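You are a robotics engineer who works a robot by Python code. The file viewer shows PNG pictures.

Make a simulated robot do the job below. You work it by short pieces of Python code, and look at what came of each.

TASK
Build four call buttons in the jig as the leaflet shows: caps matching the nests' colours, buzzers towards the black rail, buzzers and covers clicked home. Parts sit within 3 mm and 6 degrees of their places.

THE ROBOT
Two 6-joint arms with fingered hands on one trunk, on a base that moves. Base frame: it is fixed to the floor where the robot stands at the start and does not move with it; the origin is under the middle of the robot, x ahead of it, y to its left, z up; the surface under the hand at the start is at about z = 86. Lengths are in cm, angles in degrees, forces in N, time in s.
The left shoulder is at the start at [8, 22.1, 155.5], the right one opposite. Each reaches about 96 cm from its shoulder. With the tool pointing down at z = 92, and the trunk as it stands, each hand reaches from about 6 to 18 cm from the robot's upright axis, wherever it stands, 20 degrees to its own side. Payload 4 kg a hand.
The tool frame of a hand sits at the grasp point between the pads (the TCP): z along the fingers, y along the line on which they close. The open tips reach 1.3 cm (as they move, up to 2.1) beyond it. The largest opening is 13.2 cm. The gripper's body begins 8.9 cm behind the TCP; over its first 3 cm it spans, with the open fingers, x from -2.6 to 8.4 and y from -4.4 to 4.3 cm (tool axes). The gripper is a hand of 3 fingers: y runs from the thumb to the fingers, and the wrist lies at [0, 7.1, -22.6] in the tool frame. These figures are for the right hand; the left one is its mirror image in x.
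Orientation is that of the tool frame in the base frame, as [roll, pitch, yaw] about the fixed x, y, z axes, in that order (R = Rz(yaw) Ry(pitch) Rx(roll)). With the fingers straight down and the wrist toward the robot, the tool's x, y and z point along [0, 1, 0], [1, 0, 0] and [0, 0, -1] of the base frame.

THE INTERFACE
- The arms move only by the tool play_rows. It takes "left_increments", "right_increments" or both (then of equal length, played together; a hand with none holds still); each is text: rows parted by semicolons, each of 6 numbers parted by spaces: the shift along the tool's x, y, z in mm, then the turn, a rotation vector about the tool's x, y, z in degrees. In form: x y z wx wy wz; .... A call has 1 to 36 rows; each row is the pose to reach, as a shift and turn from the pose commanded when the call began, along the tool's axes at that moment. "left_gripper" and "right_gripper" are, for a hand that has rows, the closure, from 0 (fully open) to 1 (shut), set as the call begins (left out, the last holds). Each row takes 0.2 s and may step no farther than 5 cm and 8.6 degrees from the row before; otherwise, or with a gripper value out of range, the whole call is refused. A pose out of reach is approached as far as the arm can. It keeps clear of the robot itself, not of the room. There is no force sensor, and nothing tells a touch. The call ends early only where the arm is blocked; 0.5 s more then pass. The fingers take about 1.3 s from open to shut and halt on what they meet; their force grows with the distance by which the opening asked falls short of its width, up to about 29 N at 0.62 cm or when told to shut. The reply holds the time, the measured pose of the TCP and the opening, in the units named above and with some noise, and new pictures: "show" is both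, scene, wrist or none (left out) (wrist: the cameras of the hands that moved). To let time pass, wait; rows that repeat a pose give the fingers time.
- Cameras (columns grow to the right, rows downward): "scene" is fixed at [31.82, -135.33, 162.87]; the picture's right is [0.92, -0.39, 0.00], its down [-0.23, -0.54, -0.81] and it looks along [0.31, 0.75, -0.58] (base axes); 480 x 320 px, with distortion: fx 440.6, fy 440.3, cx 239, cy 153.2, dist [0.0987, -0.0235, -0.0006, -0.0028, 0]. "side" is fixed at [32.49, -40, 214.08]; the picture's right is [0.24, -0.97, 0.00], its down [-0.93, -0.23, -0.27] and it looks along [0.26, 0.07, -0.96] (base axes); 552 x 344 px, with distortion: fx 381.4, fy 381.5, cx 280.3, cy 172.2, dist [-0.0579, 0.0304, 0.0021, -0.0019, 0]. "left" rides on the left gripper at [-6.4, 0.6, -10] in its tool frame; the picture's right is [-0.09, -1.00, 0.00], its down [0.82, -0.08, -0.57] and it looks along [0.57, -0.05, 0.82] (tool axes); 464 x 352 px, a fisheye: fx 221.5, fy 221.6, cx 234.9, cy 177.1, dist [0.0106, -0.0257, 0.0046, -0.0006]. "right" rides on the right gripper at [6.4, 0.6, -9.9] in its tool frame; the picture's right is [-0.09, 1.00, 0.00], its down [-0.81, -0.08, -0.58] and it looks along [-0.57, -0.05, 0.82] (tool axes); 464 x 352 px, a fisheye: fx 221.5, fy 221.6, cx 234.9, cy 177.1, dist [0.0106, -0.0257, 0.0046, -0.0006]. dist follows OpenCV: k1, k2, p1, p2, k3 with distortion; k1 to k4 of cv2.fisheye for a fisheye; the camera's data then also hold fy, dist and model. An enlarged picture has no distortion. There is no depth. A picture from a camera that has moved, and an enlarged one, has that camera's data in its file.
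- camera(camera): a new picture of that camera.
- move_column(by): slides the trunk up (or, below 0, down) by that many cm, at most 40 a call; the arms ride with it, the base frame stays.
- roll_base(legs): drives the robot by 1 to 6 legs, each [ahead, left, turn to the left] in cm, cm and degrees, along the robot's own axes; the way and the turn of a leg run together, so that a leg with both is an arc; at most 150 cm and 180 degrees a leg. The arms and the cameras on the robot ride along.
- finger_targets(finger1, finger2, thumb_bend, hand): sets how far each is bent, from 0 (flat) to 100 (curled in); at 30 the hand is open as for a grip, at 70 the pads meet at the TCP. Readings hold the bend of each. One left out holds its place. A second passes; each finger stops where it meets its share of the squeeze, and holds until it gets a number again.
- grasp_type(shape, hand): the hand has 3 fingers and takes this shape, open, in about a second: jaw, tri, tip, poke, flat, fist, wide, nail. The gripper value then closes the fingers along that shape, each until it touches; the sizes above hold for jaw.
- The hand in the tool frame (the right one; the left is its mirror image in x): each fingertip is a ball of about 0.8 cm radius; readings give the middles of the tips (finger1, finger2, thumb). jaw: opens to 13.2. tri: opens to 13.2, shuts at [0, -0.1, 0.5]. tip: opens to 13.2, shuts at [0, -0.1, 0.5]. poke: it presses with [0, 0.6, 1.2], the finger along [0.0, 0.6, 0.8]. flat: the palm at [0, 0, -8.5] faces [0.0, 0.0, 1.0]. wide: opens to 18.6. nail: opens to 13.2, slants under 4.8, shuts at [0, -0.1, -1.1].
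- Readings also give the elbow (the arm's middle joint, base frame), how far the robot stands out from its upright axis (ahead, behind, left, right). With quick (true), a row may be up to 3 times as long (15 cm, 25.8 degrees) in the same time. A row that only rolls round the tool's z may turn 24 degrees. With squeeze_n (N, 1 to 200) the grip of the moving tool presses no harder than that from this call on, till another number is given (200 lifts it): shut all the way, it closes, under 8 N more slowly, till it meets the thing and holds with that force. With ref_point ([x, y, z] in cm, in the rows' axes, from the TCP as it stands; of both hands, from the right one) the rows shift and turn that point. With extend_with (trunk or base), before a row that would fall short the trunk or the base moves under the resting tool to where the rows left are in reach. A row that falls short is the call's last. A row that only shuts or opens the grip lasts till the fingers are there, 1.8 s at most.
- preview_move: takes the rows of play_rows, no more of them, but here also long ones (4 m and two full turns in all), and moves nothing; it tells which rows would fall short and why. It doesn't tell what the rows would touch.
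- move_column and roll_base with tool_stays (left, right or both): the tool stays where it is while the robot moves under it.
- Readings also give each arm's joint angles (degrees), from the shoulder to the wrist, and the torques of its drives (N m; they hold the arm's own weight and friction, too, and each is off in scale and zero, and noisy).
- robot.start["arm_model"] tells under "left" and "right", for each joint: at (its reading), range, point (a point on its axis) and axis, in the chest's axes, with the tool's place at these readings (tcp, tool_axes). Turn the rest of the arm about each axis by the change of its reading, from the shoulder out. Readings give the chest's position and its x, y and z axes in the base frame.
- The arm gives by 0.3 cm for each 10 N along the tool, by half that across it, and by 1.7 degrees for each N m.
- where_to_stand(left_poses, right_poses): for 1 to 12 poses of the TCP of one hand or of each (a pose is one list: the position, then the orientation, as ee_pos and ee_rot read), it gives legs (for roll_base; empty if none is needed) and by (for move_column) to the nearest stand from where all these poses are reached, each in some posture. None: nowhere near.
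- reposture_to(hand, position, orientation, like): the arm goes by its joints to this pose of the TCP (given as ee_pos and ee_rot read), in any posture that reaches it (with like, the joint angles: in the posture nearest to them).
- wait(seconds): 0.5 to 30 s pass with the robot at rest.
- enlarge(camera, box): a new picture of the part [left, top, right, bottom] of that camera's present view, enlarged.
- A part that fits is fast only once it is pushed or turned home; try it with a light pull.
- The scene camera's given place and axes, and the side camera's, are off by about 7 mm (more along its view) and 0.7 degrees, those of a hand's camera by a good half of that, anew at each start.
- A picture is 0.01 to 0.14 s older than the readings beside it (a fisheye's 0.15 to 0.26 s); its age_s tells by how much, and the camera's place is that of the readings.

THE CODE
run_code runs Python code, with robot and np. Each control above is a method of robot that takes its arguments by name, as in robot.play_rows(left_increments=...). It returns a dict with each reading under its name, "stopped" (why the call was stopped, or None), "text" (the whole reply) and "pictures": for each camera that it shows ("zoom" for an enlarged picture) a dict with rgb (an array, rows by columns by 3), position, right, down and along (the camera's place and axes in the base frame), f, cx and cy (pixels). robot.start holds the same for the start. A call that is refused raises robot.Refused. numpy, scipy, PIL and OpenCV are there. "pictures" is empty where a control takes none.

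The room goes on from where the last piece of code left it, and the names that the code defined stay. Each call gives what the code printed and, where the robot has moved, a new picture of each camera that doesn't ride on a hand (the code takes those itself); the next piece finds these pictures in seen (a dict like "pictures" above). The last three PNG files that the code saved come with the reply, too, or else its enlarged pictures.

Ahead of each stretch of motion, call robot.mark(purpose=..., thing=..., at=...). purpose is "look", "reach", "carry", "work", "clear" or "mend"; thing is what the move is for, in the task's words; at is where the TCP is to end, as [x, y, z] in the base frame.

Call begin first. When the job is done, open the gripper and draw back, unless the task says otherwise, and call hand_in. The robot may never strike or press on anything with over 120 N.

Request:
begin()

```text
The code runs in /workdir/runs/start0.
time_s: 0.0
left_ee_pos: [37.0, 21.84, 94.4]
left_ee_rot: [151.4, -0.1, 90.1]
left_width: 13.2
left_shape: jaw
left_bend: [30.0, 30.0, 30.0]
left_fingertips: [[-1.17, 7.3, 0.47], [1.24, 7.43, 0.49], [0.02, -7.46, 0.44]]
left_joint angles: [0.0, -21.3, 0.0, 115.0, 0.0, -105.0, 0.0]
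left_joint torques: [0.06, 1.63, -0.46, 7.59, 0.09, 0.01, 0.01]
left_elbow: [-2.16, 21.88, 119.04]
right_ee_pos: [21.43, -62.46, 94.11]
right_ee_rot: [-179.9, -0.1, 90.0]
right_width: 13.19
right_shape: jaw
right_bend: [30.0, 30.0, 30.0]
right_fingertips: [[1.2, 7.47, 0.46], [-1.14, 7.41, 0.5], [0.04, -7.52, 0.34]]
right_joint angles: [63.1, 11.0, 0.0, 81.0, -37.2, -108.5, -70.0]
right_joint torques: [0.3, 11.77, -0.44, 6.66, -0.55, -0.19, 0.03]
right_elbow: [13.17, -31.76, 119.56]
trunk travel left (down, up): [-80.8, 3.2]
robot x, y, heading: [-0.09, 0.07, 0.0]
stands out: [44.9, 29.0, 29.1, 67.4]
chest position: [0.11, -0.22, 155.47]
chest axes: [[1.0, 0.0, -0.001], [0.0, 1.0, 0.0009], [0.001, -0.0009, 1.0]]
at 0 s; pictures: scene, side
```

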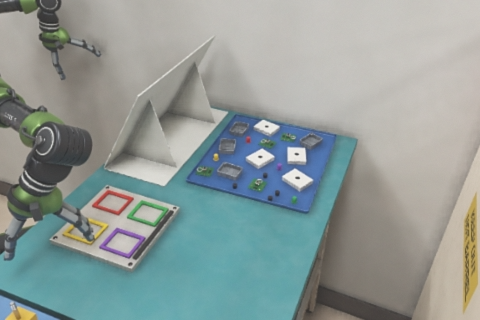

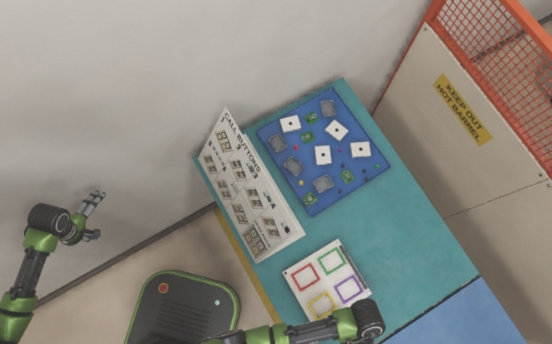

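```python
import numpy as np, cv2
from PIL import Image
print(robot.start.keys())
print(robot.start['arm_model'])
def save(p,name):
    Image.fromarray(p['rgb']).save(name)
r=robot.enlarge(camera='side',box=[185,100,315,270]); print(r['text']); save(r['pictures']['zoom'],'leaf.png')
print({k:v for k,v in r['pictures']['zoom'].items() if k!='rgb'}, r['pictures']['zoom']['rgb'].shape)
r=robot.enlarge(camera='side',box=[250,80,400,220]); save(r['pictures']['zoom'],'mat.png')
r=robot.enlarge(camera='side',box=[270,230,390,340]); save(r['pictures']['zoom'],'jig.png')
```

```text
dict_keys(['stopped', 'text', 'time_s', 'left_ee_pos', 'left_ee_rot', 'left_width', 'left_shape', 'left_bend', 'left_fingertips', 'left_joint angles', 'left_joint torques', 'left_elbow', 'right_ee_pos', 'right_ee_rot', 'right_width', 'right_shape', 'right_bend', 'right_fingertips', 'right_joint angles', 'right_joint torques', 'right_elbow', 'trunk travel left (down, up)', 'robot x, y, heading', 'stands out', 'chest position', 'chest axes', 'pictures', 'arm_model'])
{'left': {'at': [-0.02, -21.3, 0.0, 114.98, 0.0, -105.01, 0.01], 'range': [[-107.0, 107.0], [-66.0, 124.0], [0.0, 0.0], [2.0, 147.0], [-164.0, 164.0], [-115.0, 115.0], [-172.0, 172.0]], 'point': [[7.84, 22.24, 10.36], [7.85, 22.23, 0.0], [3.77, 22.22, -10.48], [-2.2, 22.2, -36.33], [8.97, 22.19, -39.4], [32.18, 22.18, -37.89], [30.81, 22.18, -44.75]], 'axis': [[-0.001, 0.0009, 1.0], [-0.0003, -1.0, 0.0009], [0.0, 0.0, 0.0], [-0.0003, -1.0, 0.0009], [-0.9979, 0.0003, -0.0651], [-0.0003, -1.0, 0.001], [0.1955, 0.0009, 0.9807]], 'slides': [False, False, False, False, False, False, False], 'tcp': [36.82, 22.16, -61.07], 'tool_axes': [[0.0002, 1.0, -0.001], [0.8769, 0.0003, 0.4806], [0.4806, -0.001, -0.8769]]}, 'right': {'at': [63.08, 10.96, 0.0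, 80.98, -37.17, -108.48, -69.97], 'range': [[-107.0, 107.0], [-66.0, 124.0], [0.0, 0.0], [2.0, 147.0], [-164.0, 164.0], [-115.0, 115.0], [-172.0, 172.0]], 'point': [[7.84, -21.93, 10.4], [7.85, -21.94, 0.04], [8.83, -23.86, -11.0], [12.8, -31.65, -36.04], [17.81, -41.52, -39.45], [28.34, -62.25, -38.63], [23.84, -62.25, -43.99]], 'axis': [[0.001, -0.0009, -1.0], [-0.8916, -0.4528, -0.0004], [0.0, 0.0, 0.0], [-0.8916, -0.4528, -0.0004], [0.4525, -0.8911, 0.0352], [-0.7203, -0.3419, 0.6035], [-0.6421, -0.0006, -0.7667]], 'slides': [False, False, False, False, False, False, False], 'tcp': [21.29, -62.27, -61.19], 'tool_axes': [[0.0001, 1.0, -0.0009], [1.0, -0.0001, 0.001], [0.001, -0.0009, -1.0]]}}
2.03 times; it has an f, cx and cy of its own
{'position': array([ 32.49, -40.  , 214.08]), 'right': array([ 0.244 , -0.9698,  0.    ]), 'down': array([-0.9339, -0.235 , -0.2693]), 'along': array([ 0.2612,  0.0657, -0.9631]), 'f': 773.8, 'cx': 337.7, 'cy': 147.4, 'age_s': 0.039} (347, 552, 3)
at 0 s; pictures: leaf.png, mat.png, jig.png
```

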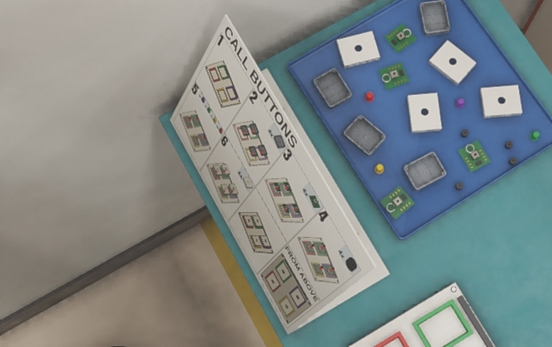

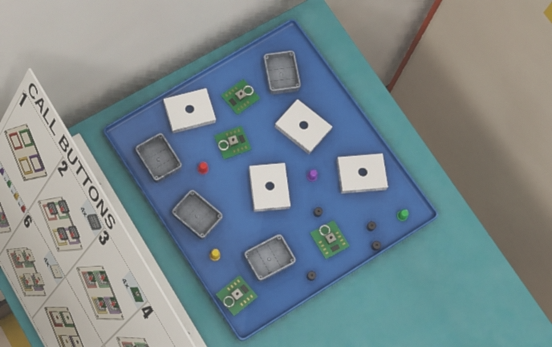

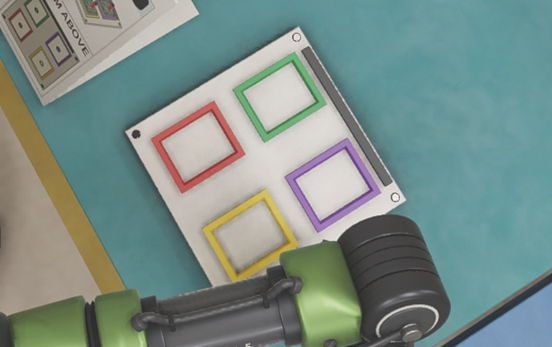

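```python
def zoom(cam,box):
    return robot.enlarge(camera=cam,box=box)['pictures']['zoom']
def proj(p,P):
    P=np.atleast_2d(np.array(P,float))-p['position']
    z=P@p['along']
    return np.stack([p['cx']+p['f']*(P@p['right'])/z,p['cy']+p['f']*(P@p['down'])/z],-1)
def ray(p,uv):
    uv=np.atleast_2d(np.array(uv,float))
    d=p['along'][None]+((uv[:,0]-p['cx'])/p['f'])[:,None]*p['right']+((uv[:,1]-p['cy'])/p['f'])[:,None]*p['down']
    return d/np.linalg.norm(d,axis=1,keepdims=True)
def onz(p,uv,z):
    d=ray(p,uv); t=(z-p['position'][2])/d[:,2]
    return p['position']+d*t[:,None]
zs=[]
for y0 in [100,135,170,205]:
  for x0 in [185,225]:
    zs.append(zoom('side',[x0,y0,x0+92,y0+58]))
print(zs[0]['f'],zs[0]['rgb'].shape)
# mosaic in a virtual camera
def mosaic(zs,ref,W,H):
    uu,vv=np.meshgrid(np.arange(W),np.arange(H))
    d=ray(ref,np.stack([uu.ravel(),vv.ravel()],1))
    acc=np.zeros((H,W,3));w=np.zeros((H,W,1))
    for z in zs:
        uv=proj(z,z['position']+d).astype(np.float32).reshape(H,W,2)
        im=cv2.remap(z['rgb'].astype(np.float32),uv[...,0],uv[...,1],cv2.INTER_CUBIC)
        m=cv2.remap(np.ones(z['rgb'].shape[:2],np.float32),uv[...,0],uv[...,1],cv2.INTER_LINEAR)
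        m=(cv2.erode((m>0.999).astype(np.uint8),np.ones((5,5)))>0)[...,None]
        acc+=im*m;w+=m
    return np.clip(acc/np.maximum(w,1),0,255).astype(np.uint8)
ref=dict(zs[0]); ref['cx']=zs[0]['cx']; 
M=mosaic(zs,ref,820,1020)
Image.fromarray(M).save('leafm.png')
```

```text
2261.8 (347, 552, 3)
at 0 s; pictures: leafm.png
```

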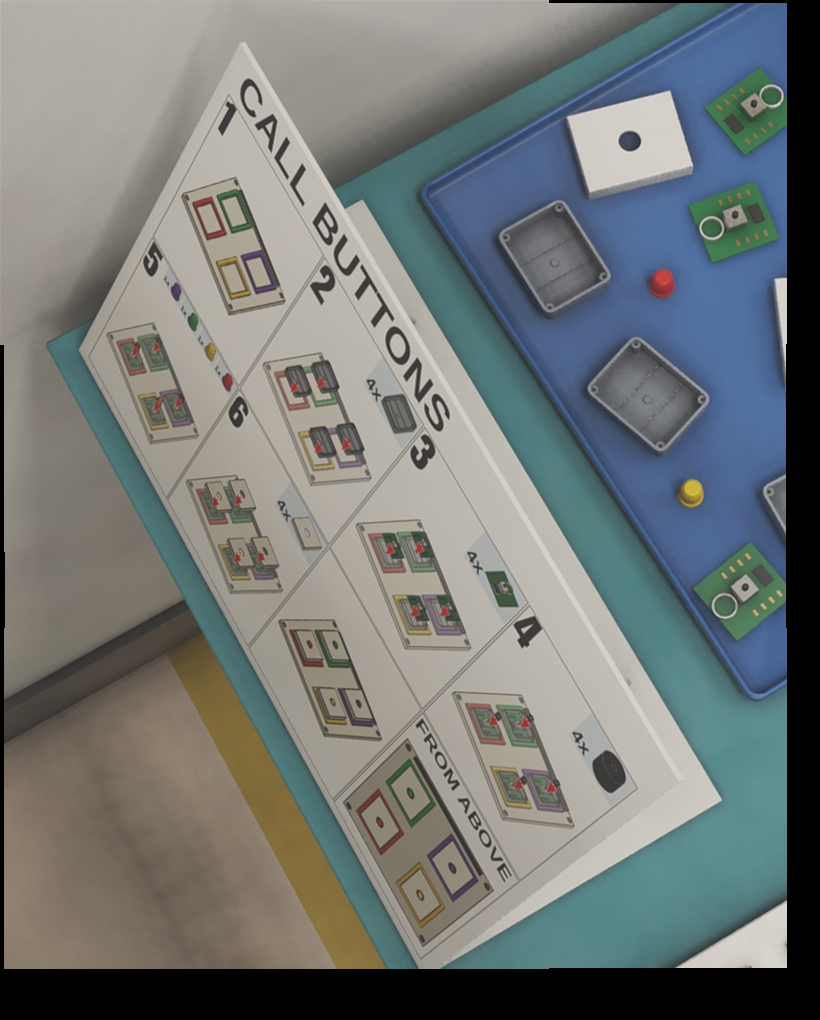

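```python
src=np.float32([[243,42],[682,779],[424,966],[80,349]])
W,H=1700,1100
Hm=cv2.getPerspectiveTransform(src,np.float32([[0,0],[W,0],[W,H],[0,H]]))
L=cv2.warpPerspective(M,Hm,(W,H),flags=cv2.INTER_CUBIC)
Image.fromarray(L).save('leafr.png')
```

```text
at 0 s; pictures: leafr.png
```

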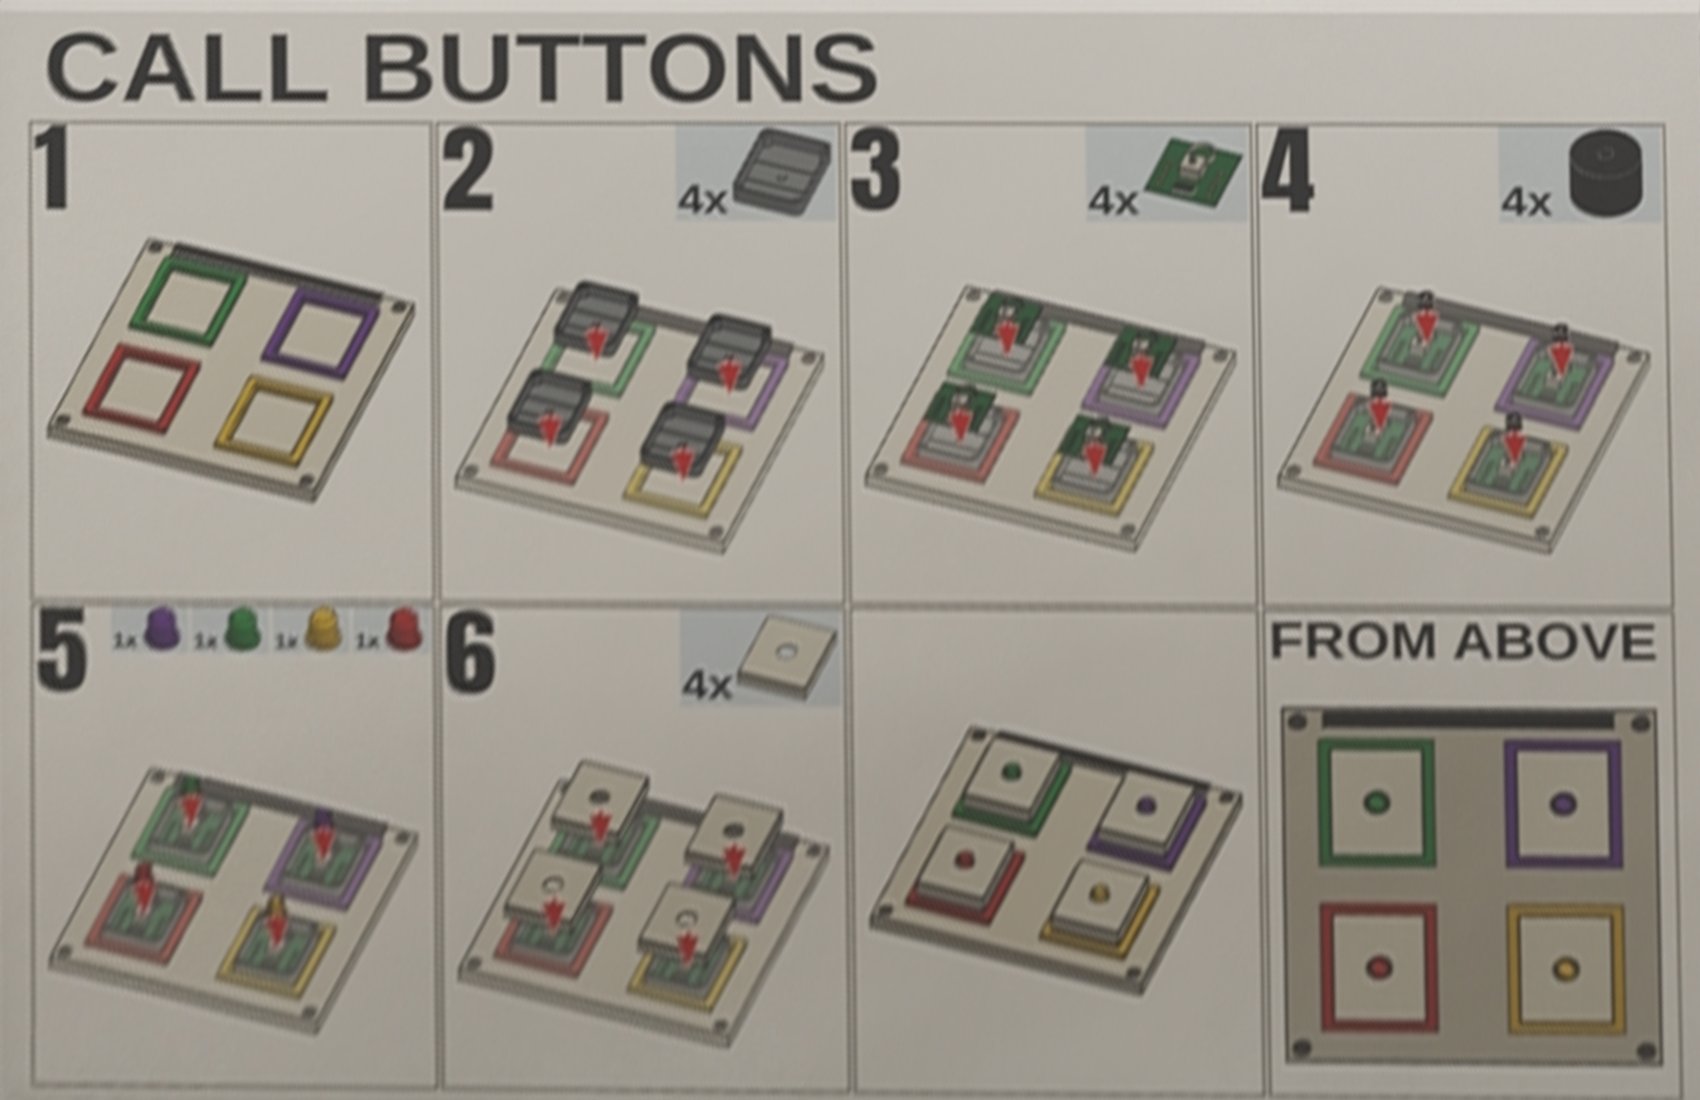

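```python
def tiles(cam,x0,y0,x1,y1,w,h):
    zs=[]
    for y in np.arange(y0,y1-h*0.1,h*0.85):
        for x in np.arange(x0,x1-w*0.1,w*0.85):
            zs.append(zoom(cam,[float(x),float(y),float(x+w),float(y+h)]))
    return zs
side_mat=tiles('side',250,82,395,220,92,57)
Ms=mosaic(side_mat,side_mat[0],900,860); Image.fromarray(Ms).save('a.png')
scene_mat=tiles('scene',180,105,345,220,80,53)
Mc=mosaic(scene_mat,scene_mat[0],1000,700); Image.fromarray(Mc).save('b.png')
scene_jig=tiles('scene',45,178,185,278,80,53)
Mj=mosaic(scene_jig,scene_jig[0],900,620); Image.fromarray(Mj).save('c.png')
side_jig=tiles('side',275,232,380,335,92,57)
```

```text
Traceback (most recent call last):
  File "code4", line 11, in <module>
    scene_jig=tiles('scene',45,178,185,278,80,53)
  File "code4", line 5, in tiles
    zs.append(zoom(cam,[float(x),float(y),float(x+w),float(y+h)]))
              ~~~~^^^^^^^^^^^^^^^^^^^^^^^^^^^^^^^^^^^^^^^^^^^^^^^
  File "code2", line 2, in zoom
    return robot.enlarge(camera=cam,box=box)['pictures']['zoom']
           ~~~~~~~~~~~~~^^^^^^^^^^^^^^^^^^^^
Refused: 321.1 is not a number from 0 to 320
at 0 s; pictures: a.png, b.png
```

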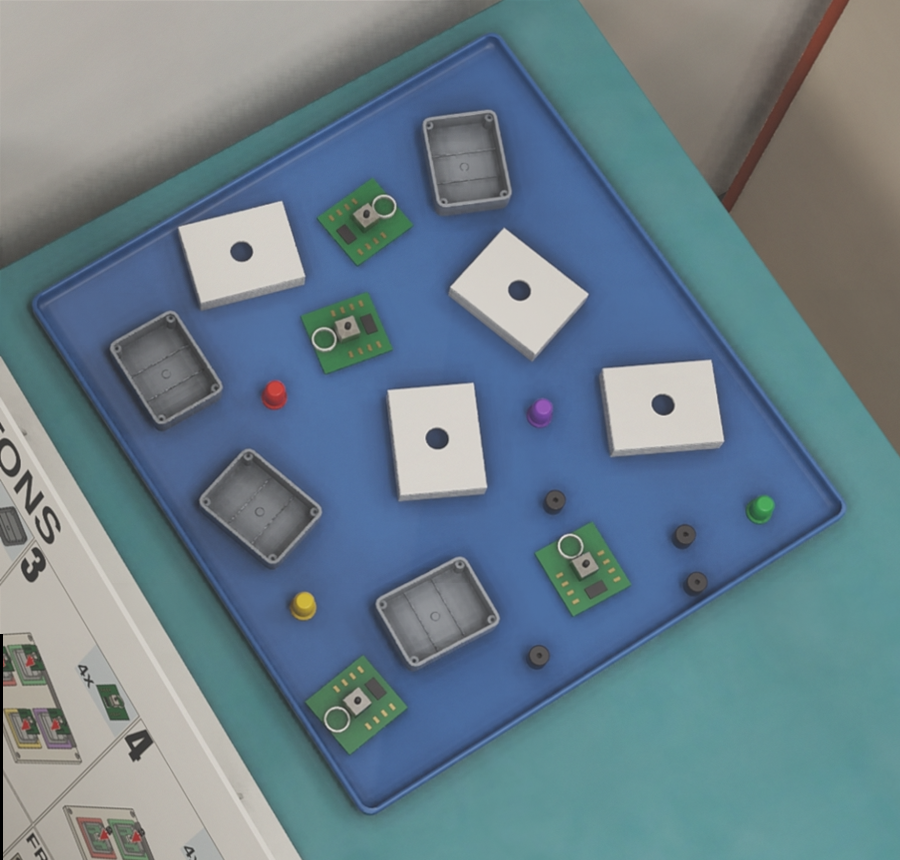

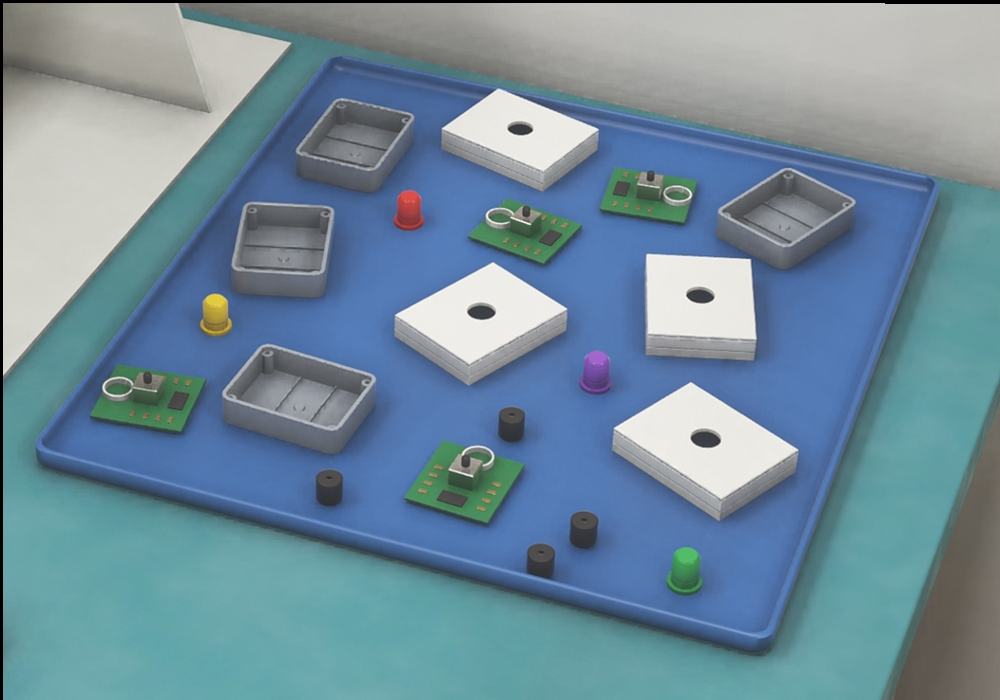

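```python
def tiles(cam,x0,y0,x1,y1,w,h):
    W,H={'side':(552,344),'scene':(480,320)}.get(cam,(464,352))
    zs=[]
    nx=max(1,int(np.ceil((x1-x0-w)/(w*0.88)))+1); ny=max(1,int(np.ceil((y1-y0-h)/(h*0.88)))+1)
    for y in np.linspace(y0,max(y0,y1-h),ny):
        for x in np.linspace(x0,max(x0,x1-w),nx):
            zs.append(zoom(cam,[float(x),float(y),float(min(W,x+w)),float(min(H,y+h))]))
    return zs
scene_jig=tiles('scene',45,178,185,278,80,53)
Mj=mosaic(scene_jig,scene_jig[0],900,620); Image.fromarray(Mj).save('c.png')
side_jig=tiles('side',275,232,380,335,92,57)
Msj=mosaic(side_jig,side_jig[0],680,660); Image.fromarray(Msj).save('d.png')
def tri(obs):
    A=np.zeros((3,3));b=np.zeros(3)
    rs=[]
    for p,uv in obs:
        d=ray(p,uv)[0];Mx=np.eye(3)-np.outer(d,d);A+=Mx;b+=Mx@p['position'];rs.append((Mx,p['position']))
    X=np.linalg.solve(A,b)
    return X,[np.linalg.norm(m@(X-o)) for m,o in rs]
S0=side_mat[0];C0=scene_mat[0]
pairs={'cov1':((241,251),(520,128)),'cov2':((519,290),(700,295)),'cov3':((437,438),(481,311)),'cov4':((663,404),(706,438)),
'bz1':((555,499),(511,414)),'bz2':((685,534),(584,518)),'bz3':((697,581),(541,551)),'bz4':((539,655),(329,477)),
'tray1':((370,810),(40,450)),'tray2':((843,508),(768,645))}
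for k,(a,b) in pairs.items():
    X,e=tri([(S0,a),(C0,b)]);print(k,X.round(2),np.round(e,2))
```

```text
cov1 [ 84.93 -30.55  88.91] [0.19 0.19]
cov2 [ 86.59 -47.04  88.69] [0.16 0.16]
cov3 [ 76.35 -44.3   88.81] [0.13 0.13]
cov4 [ 81.67 -56.63  88.61] [0.13 0.13]
bz1 [ 74.45 -51.68  88.59] [0.1 0.1]
bz2 [ 74.24 -59.34  88.55] [0.12 0.12]
bz3 [ 71.65 -60.52  88.53] [0.09 0.09]
bz4 [ 65.19 -52.65  88.62] [0.09 0.09]
tray1 [ 54.31 -45.36  88.12] [0.03 0.03]
tray2 [ 78.4  -68.14  87.29] [0.07 0.07]
at 0 s; pictures: c.png, d.png
```

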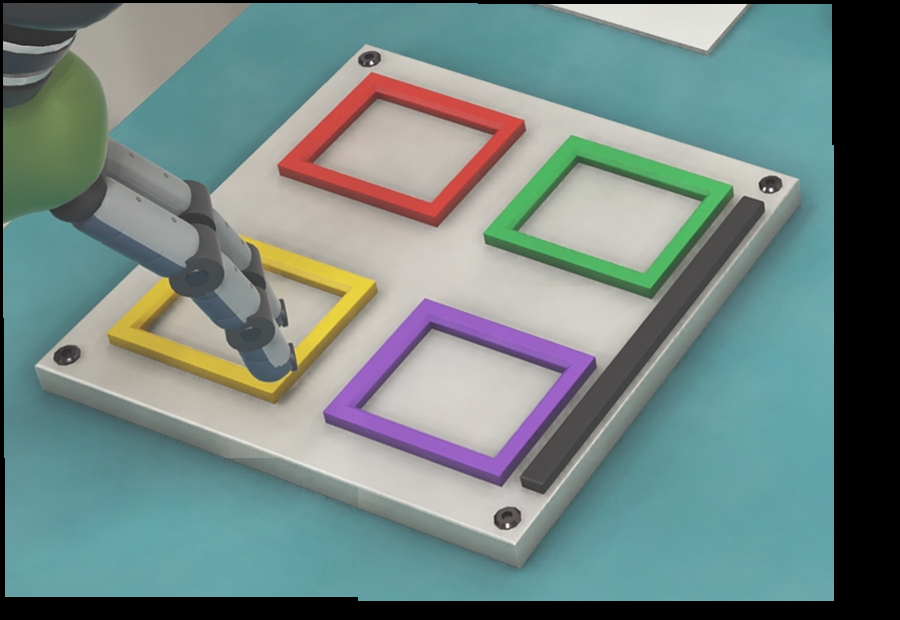

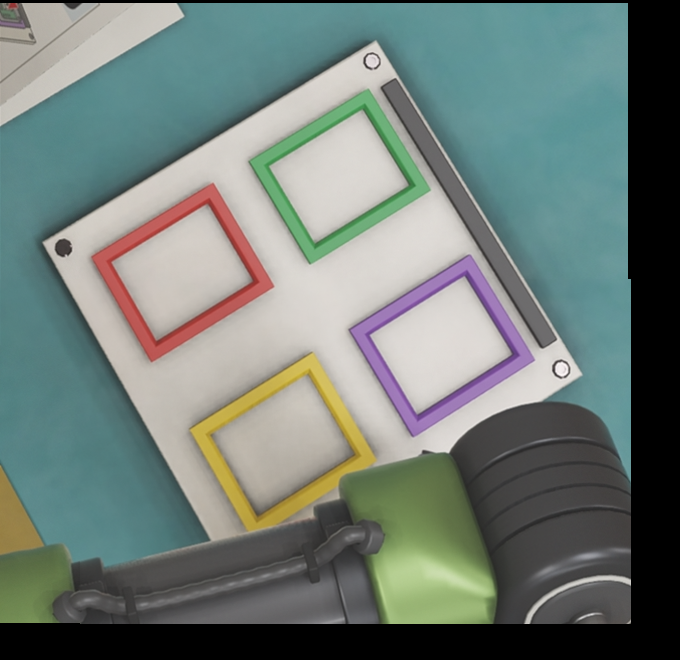

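```python
SJ=side_jig[0];CJ=scene_jig[0]
pj={'b_red':((63,247),(369,58)),'b_green':((372,61),(770,183)),'b_purp':((561,369),(508,517)),
'r1':((92,257),(372,72)),'r2':((213,184),(525,121)),'r3':((273,286),(437,218)),'r4':((152,360),(279,164)),
'g1':((249,162),(572,136)),'g2':((369,89),(733,186)),'g3':((430,189),(652,289)),'g4':((310,263),(484,234)),
'p1':((349,329),(426,298)),'p2':((470,255),(596,357)),'p3':((534,359),(502,477)),'p4':((413,435),(324,413)),
'y2':((313,352),(377,280)),'c1':((42,241),(365,44)),'c2':((377,40),(800,179)),'c3':((582,375),(519,546))}
PJ={}
for k,(a,b) in pj.items():
    X,e=tri([(SJ,a),(CJ,b)]);PJ[k]=X;print(k,X.round(2),np.round(e,2))
sc=zoom('scene',[0,0,480,320]); sd=zoom('side',[0,0,552,344])
Image.fromarray(sc['rgb']).resize((1440,960),Image.BICUBIC).save('a.png')
Image.fromarray(sd['rgb']).resize((sd['rgb'].shape[1]*3,sd['rgb'].shape[0]*3),Image.BICUBIC).save('b.png')
print(sc['rgb'].shape,sd['rgb'].shape)
```

```text
b_red [ 34.57 -41.22  88.8 ] [0.01 0.01]
b_green [ 48.25 -55.23  88.61] [0.02 0.02]
b_purp [ 34.95 -68.2   88.45] [0. 0.]
r1 [ 34.48 -42.83  89.3 ] [0.03 0.03]
r2 [ 39.77 -48.23  89.12] [0.07 0.07]
r3 [ 35.38 -52.5   89.  ] [0.03 0.03]
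r4 [ 30.11 -47.12  89.24] [0.03 0.03]
g1 [ 41.37 -49.86  89.08] [0.07 0.07]
g2 [ 46.7  -55.32  89.07] [0.04 0.04]
g3 [ 42.32 -59.59  88.93] [0.02 0.02]
g4 [ 36.97 -54.15  89.01] [0.01 0.01]
p1 [ 34.2  -56.85  89.06] [0.01 0.01]
p2 [ 39.5  -62.33  88.98] [0.04 0.04]
p3 [ 35.1  -66.64  88.84] [0.01 0.01]
p4 [ 29.77 -61.2   88.95] [0.06 0.06]
y2 [ 32.62 -55.24  89.15] [0.02 0.02]
c1 [ 34.58 -40.06  88.68] [0.02 0.02]
c2 [ 49.46 -55.28  88.43] [0.04 0.04]
c3 [ 35.   -69.39  88.18] [0.06 0.06]
(320, 480, 3) (347, 552, 3)
at 0 s; pictures: a.png, b.png
```

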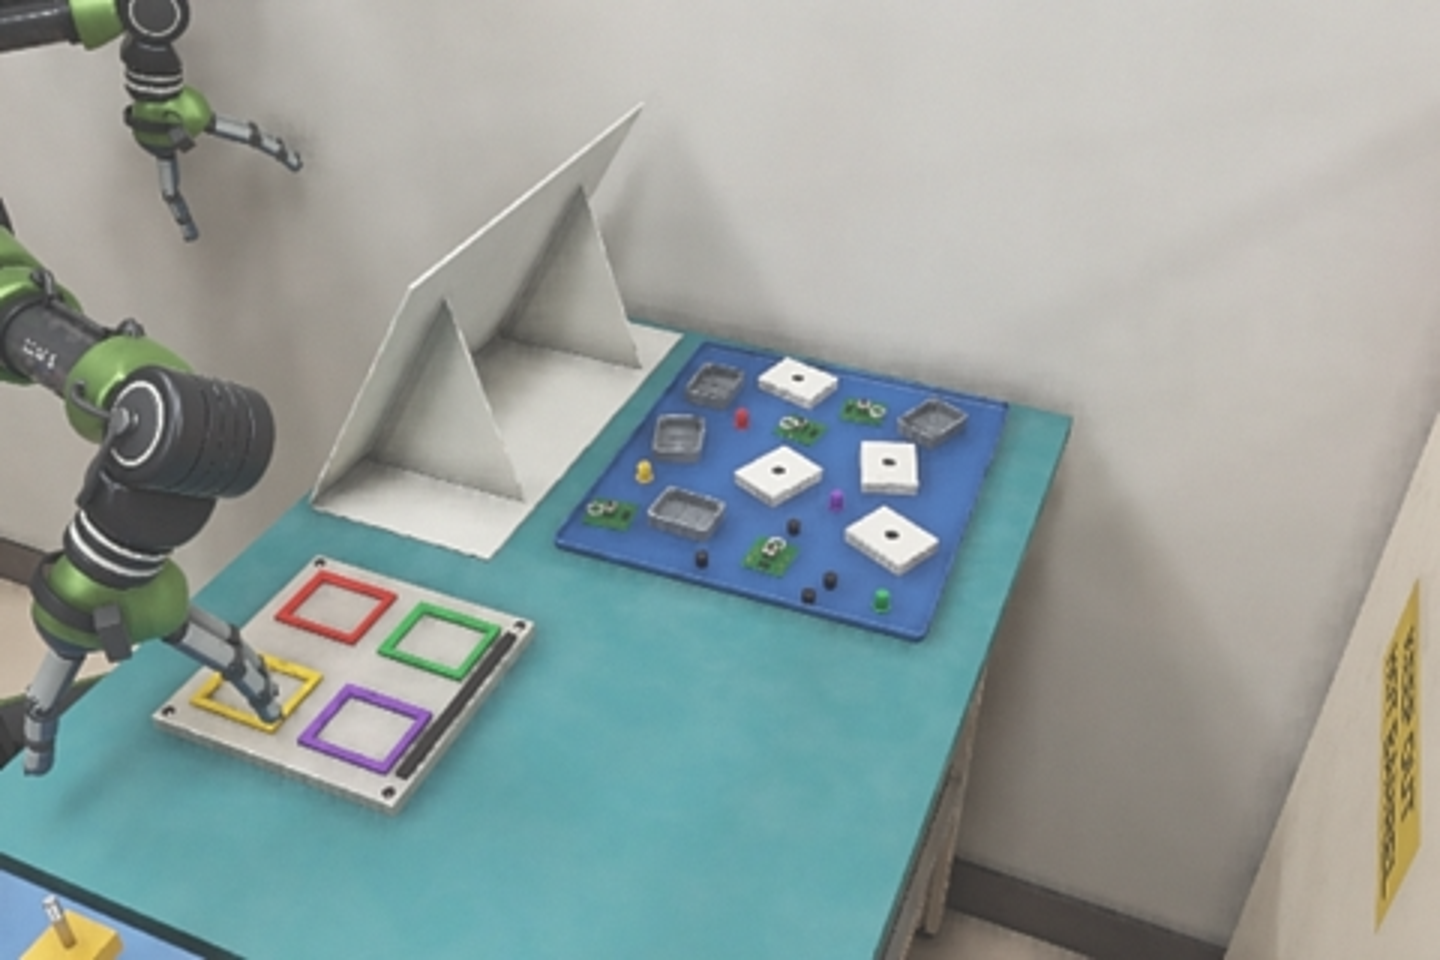

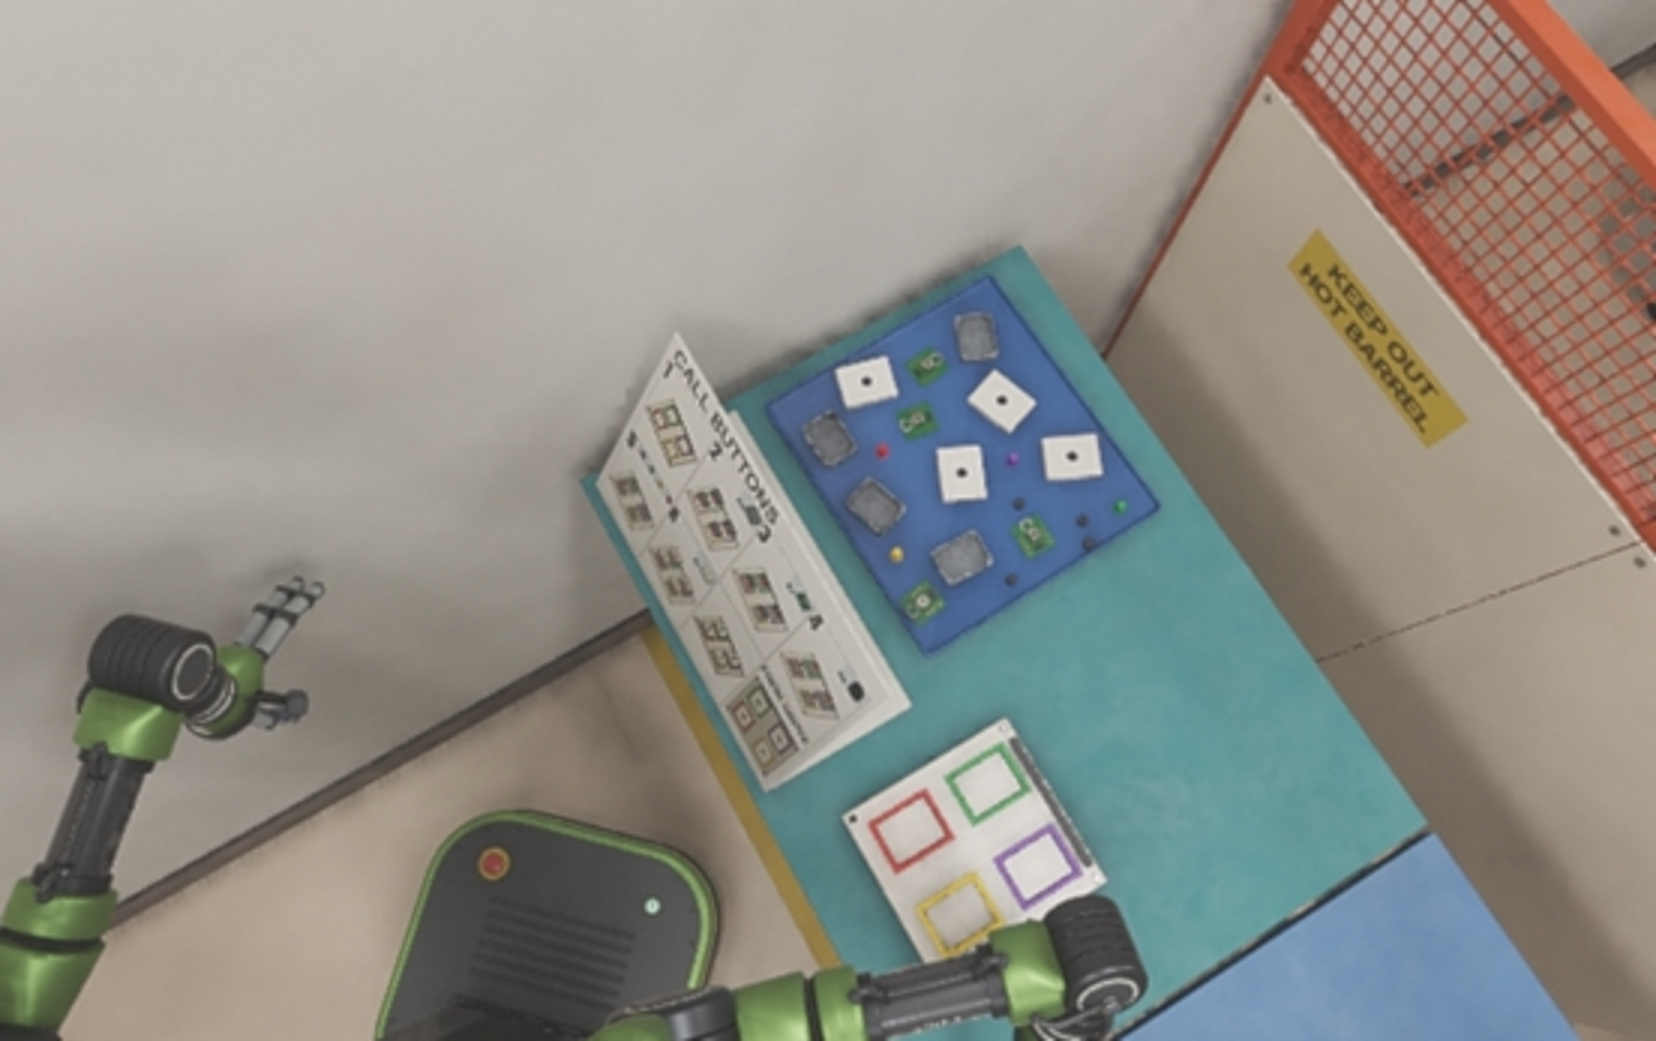

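```python
ang=np.radians(-45.7)
U=np.array([np.cos(ang),np.sin(ang),0]);V=np.array([-np.sin(ang),np.cos(ang),0])
def uvz(P):
    P=np.array(P);return np.stack([P@U,P@V,P[...,2]],-1)
def q3(p):return ((p[0]+.5)/3-.5,(p[1]+.5)/3-.5)
for k,(a,b) in {'leaf_top_near':((682,779),(412,287)),'leaf_top_far':((243,42),(643,103)),'leaf_bot_near':((424,966),(311,503)),'foot_near':((722,800),(489,558)),'foot_far':((363,200),(685,335))}.items():
    X,e=tri([(zs[0],a),(sc,q3(b))]);print(k,X.round(1),uvz(X).round(1),np.round(e,2))
X,e=tri([(sd,q3((1020,246))),(sc,q3((1073,418)))]);print('table far corner',X.round(1),uvz(X).round(1),e)
for k,p in {'tab_near_left':(581,483),'tab_edge':(842,965),'tab_far_right':(1428,822)}.items():
    X=onz(sd,q3(p),87.2)[0];print(k,X.round(1),uvz(X).round(1))
for k,p in {'wallfoot1':(120,922),'wallfoot2':(640,630),'base1':(520,812),'base2':(718,920),'yellow':(760,830)}.items():
    X=onz(sd,q3(p),0 if 'base' not in k else 30)[0];print(k,X.round(1),uvz(X).round(1))
for k in ['r1','r3','g2','p3','c1','c2','c3']: print(k,uvz(PJ[k]).round(2))
r=robot.camera(camera='right');print(r['text']);save(r['pictures']['right'],'a.png');print({k:v for k,v in r['pictures']['right'].items() if k!='rgb'})
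r=robot.camera(camera='left');save(r['pictures']['left'],'b.png')
```

```text
leaf_top_near [ 45.5 -41.9 113.5] [ 61.8   3.3 113.5] [0.08 0.08]
leaf_top_far [ 75.  -13.1 113.7] [ 61.8  44.5 113.7] [0.2 0.2]
leaf_bot_near [ 35.4 -31.1  88. ] [47.   3.6 88. ] [0.14 0.14]
foot_near [ 48.3 -44.8  87.7] [65.8  3.3 87.7] [0.06 0.06]
foot_far [ 77.9 -16.   87.8] [65.9 44.6 87.8] [0.3 0.3]
table far corner [108.9 -45.   86.7] [108.3  46.5  86.7] [np.float64(0.30511345654334104), np.float64(0.30511345654334465)]
tab_near_left [64.4 -0.3 87.2] [45.2 45.9 87.2]
tab_edge [ 19.7 -43.7  87.2] [ 45.  -16.5  87.2]
tab_far_right [  49.7 -102.8   87.2] [108.3 -36.2  87.2]
wallfoot1 [-14.1  82.8   0. ] [-69.1  47.7   0. ]
wallfoot2 [60.4  6.7  0. ] [37.4 47.9  0. ]
base1 [23.5 10.3 30. ] [ 9.1 24.  30. ]
base2 [ 15.5 -25.   30. ] [28.7 -6.3 30. ]
yellow [ 29.8 -25.8   0. ] [39.3  3.3  0. ]
r1 [54.73 -5.24 89.3 ]
r3 [ 62.29 -11.34  89.  ]
g2 [72.21 -5.21 89.07]
p3 [ 72.21 -21.42  88.84]
c1 [52.82 -3.23 88.68]
c2 [74.11 -3.21 88.43]
c3 [ 74.11 -23.42  88.18]
taken
{'position': array([ 21.91, -56.11, 104.15]), 'right': array([ 9.958e-01, -9.180e-02,  2.000e-04]), 'down': array([-0.0753, -0.816 ,  0.5731]), 'along': array([-0.0525, -0.5707, -0.8195]), 'f': 221.5, 'cx': 234.9, 'cy': 177.1, 'fy': 221.6, 'dist': array([ 0.0106, -0.0257,  0.0046, -0.0006]), 'model': 'fisheye', 'age_s': 0.245}
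at 0 s; pictures: a.png, b.png
```

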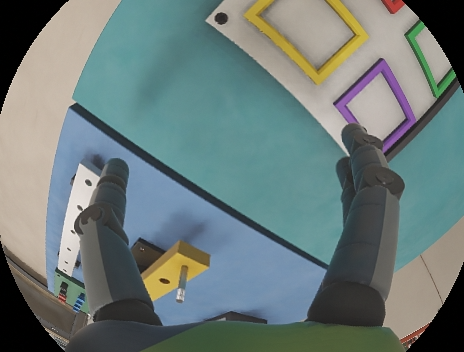

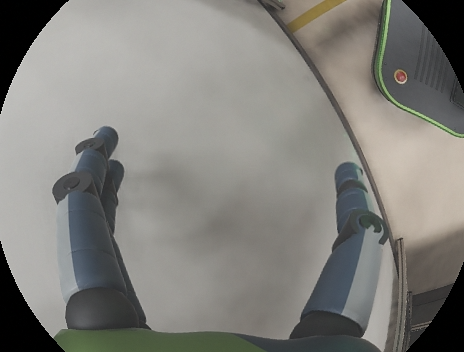

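```python
import time
t=time.time()
ps=[]
for i in range(12):
    r=robot.camera(camera='right');p=r['pictures']['right'];ps.append(np.r_[p['position'],p['along'],p['right']])
print(r.keys(),time.time()-t)
ps=np.array(ps);print(ps.mean(0).round(4));print(ps.std(0).round(4))
def stack(cam,box,n=4):
    z=[zoom(cam,box) for i in range(n)]
    o=dict(z[0]);o['rgb']=np.mean([a['rgb'] for a in z],0).astype(np.uint8)
    for k in ['position','right','down','along']: o[k]=np.mean([a[k] for a in z],0)
    return o
def up(p,name,s=3):
    im=p['rgb'] if isinstance(p,dict) else p
    Image.fromarray(im).resize((int(im.shape[1]*s),int(im.shape[0]*s)),Image.BICUBIC).save(name)
A=stack('scene',[192,152,252,192]);up(A,'a.png');print(A['f'])
B=stack('scene',[235,162,295,202]);up(B,'b.png')
C=stack('side',[296,166,365,209]);up(C,'c.png');print(C['f'])
```

```text
dict_keys(['stopped', 'text', 'taken', 'pictures']) 6.6620447635650635
[ 2.1910e+01 -5.6110e+01  1.0415e+02 -5.2500e-02 -5.7070e-01 -8.1950e-01
  9.9580e-01 -9.1800e-02  2.0000e-04]
[0. 0. 0. 0. 0. 0. 0. 0. 0.]
3527.3
3037.2
at 0 s; pictures: a.png, b.png, c.png
```

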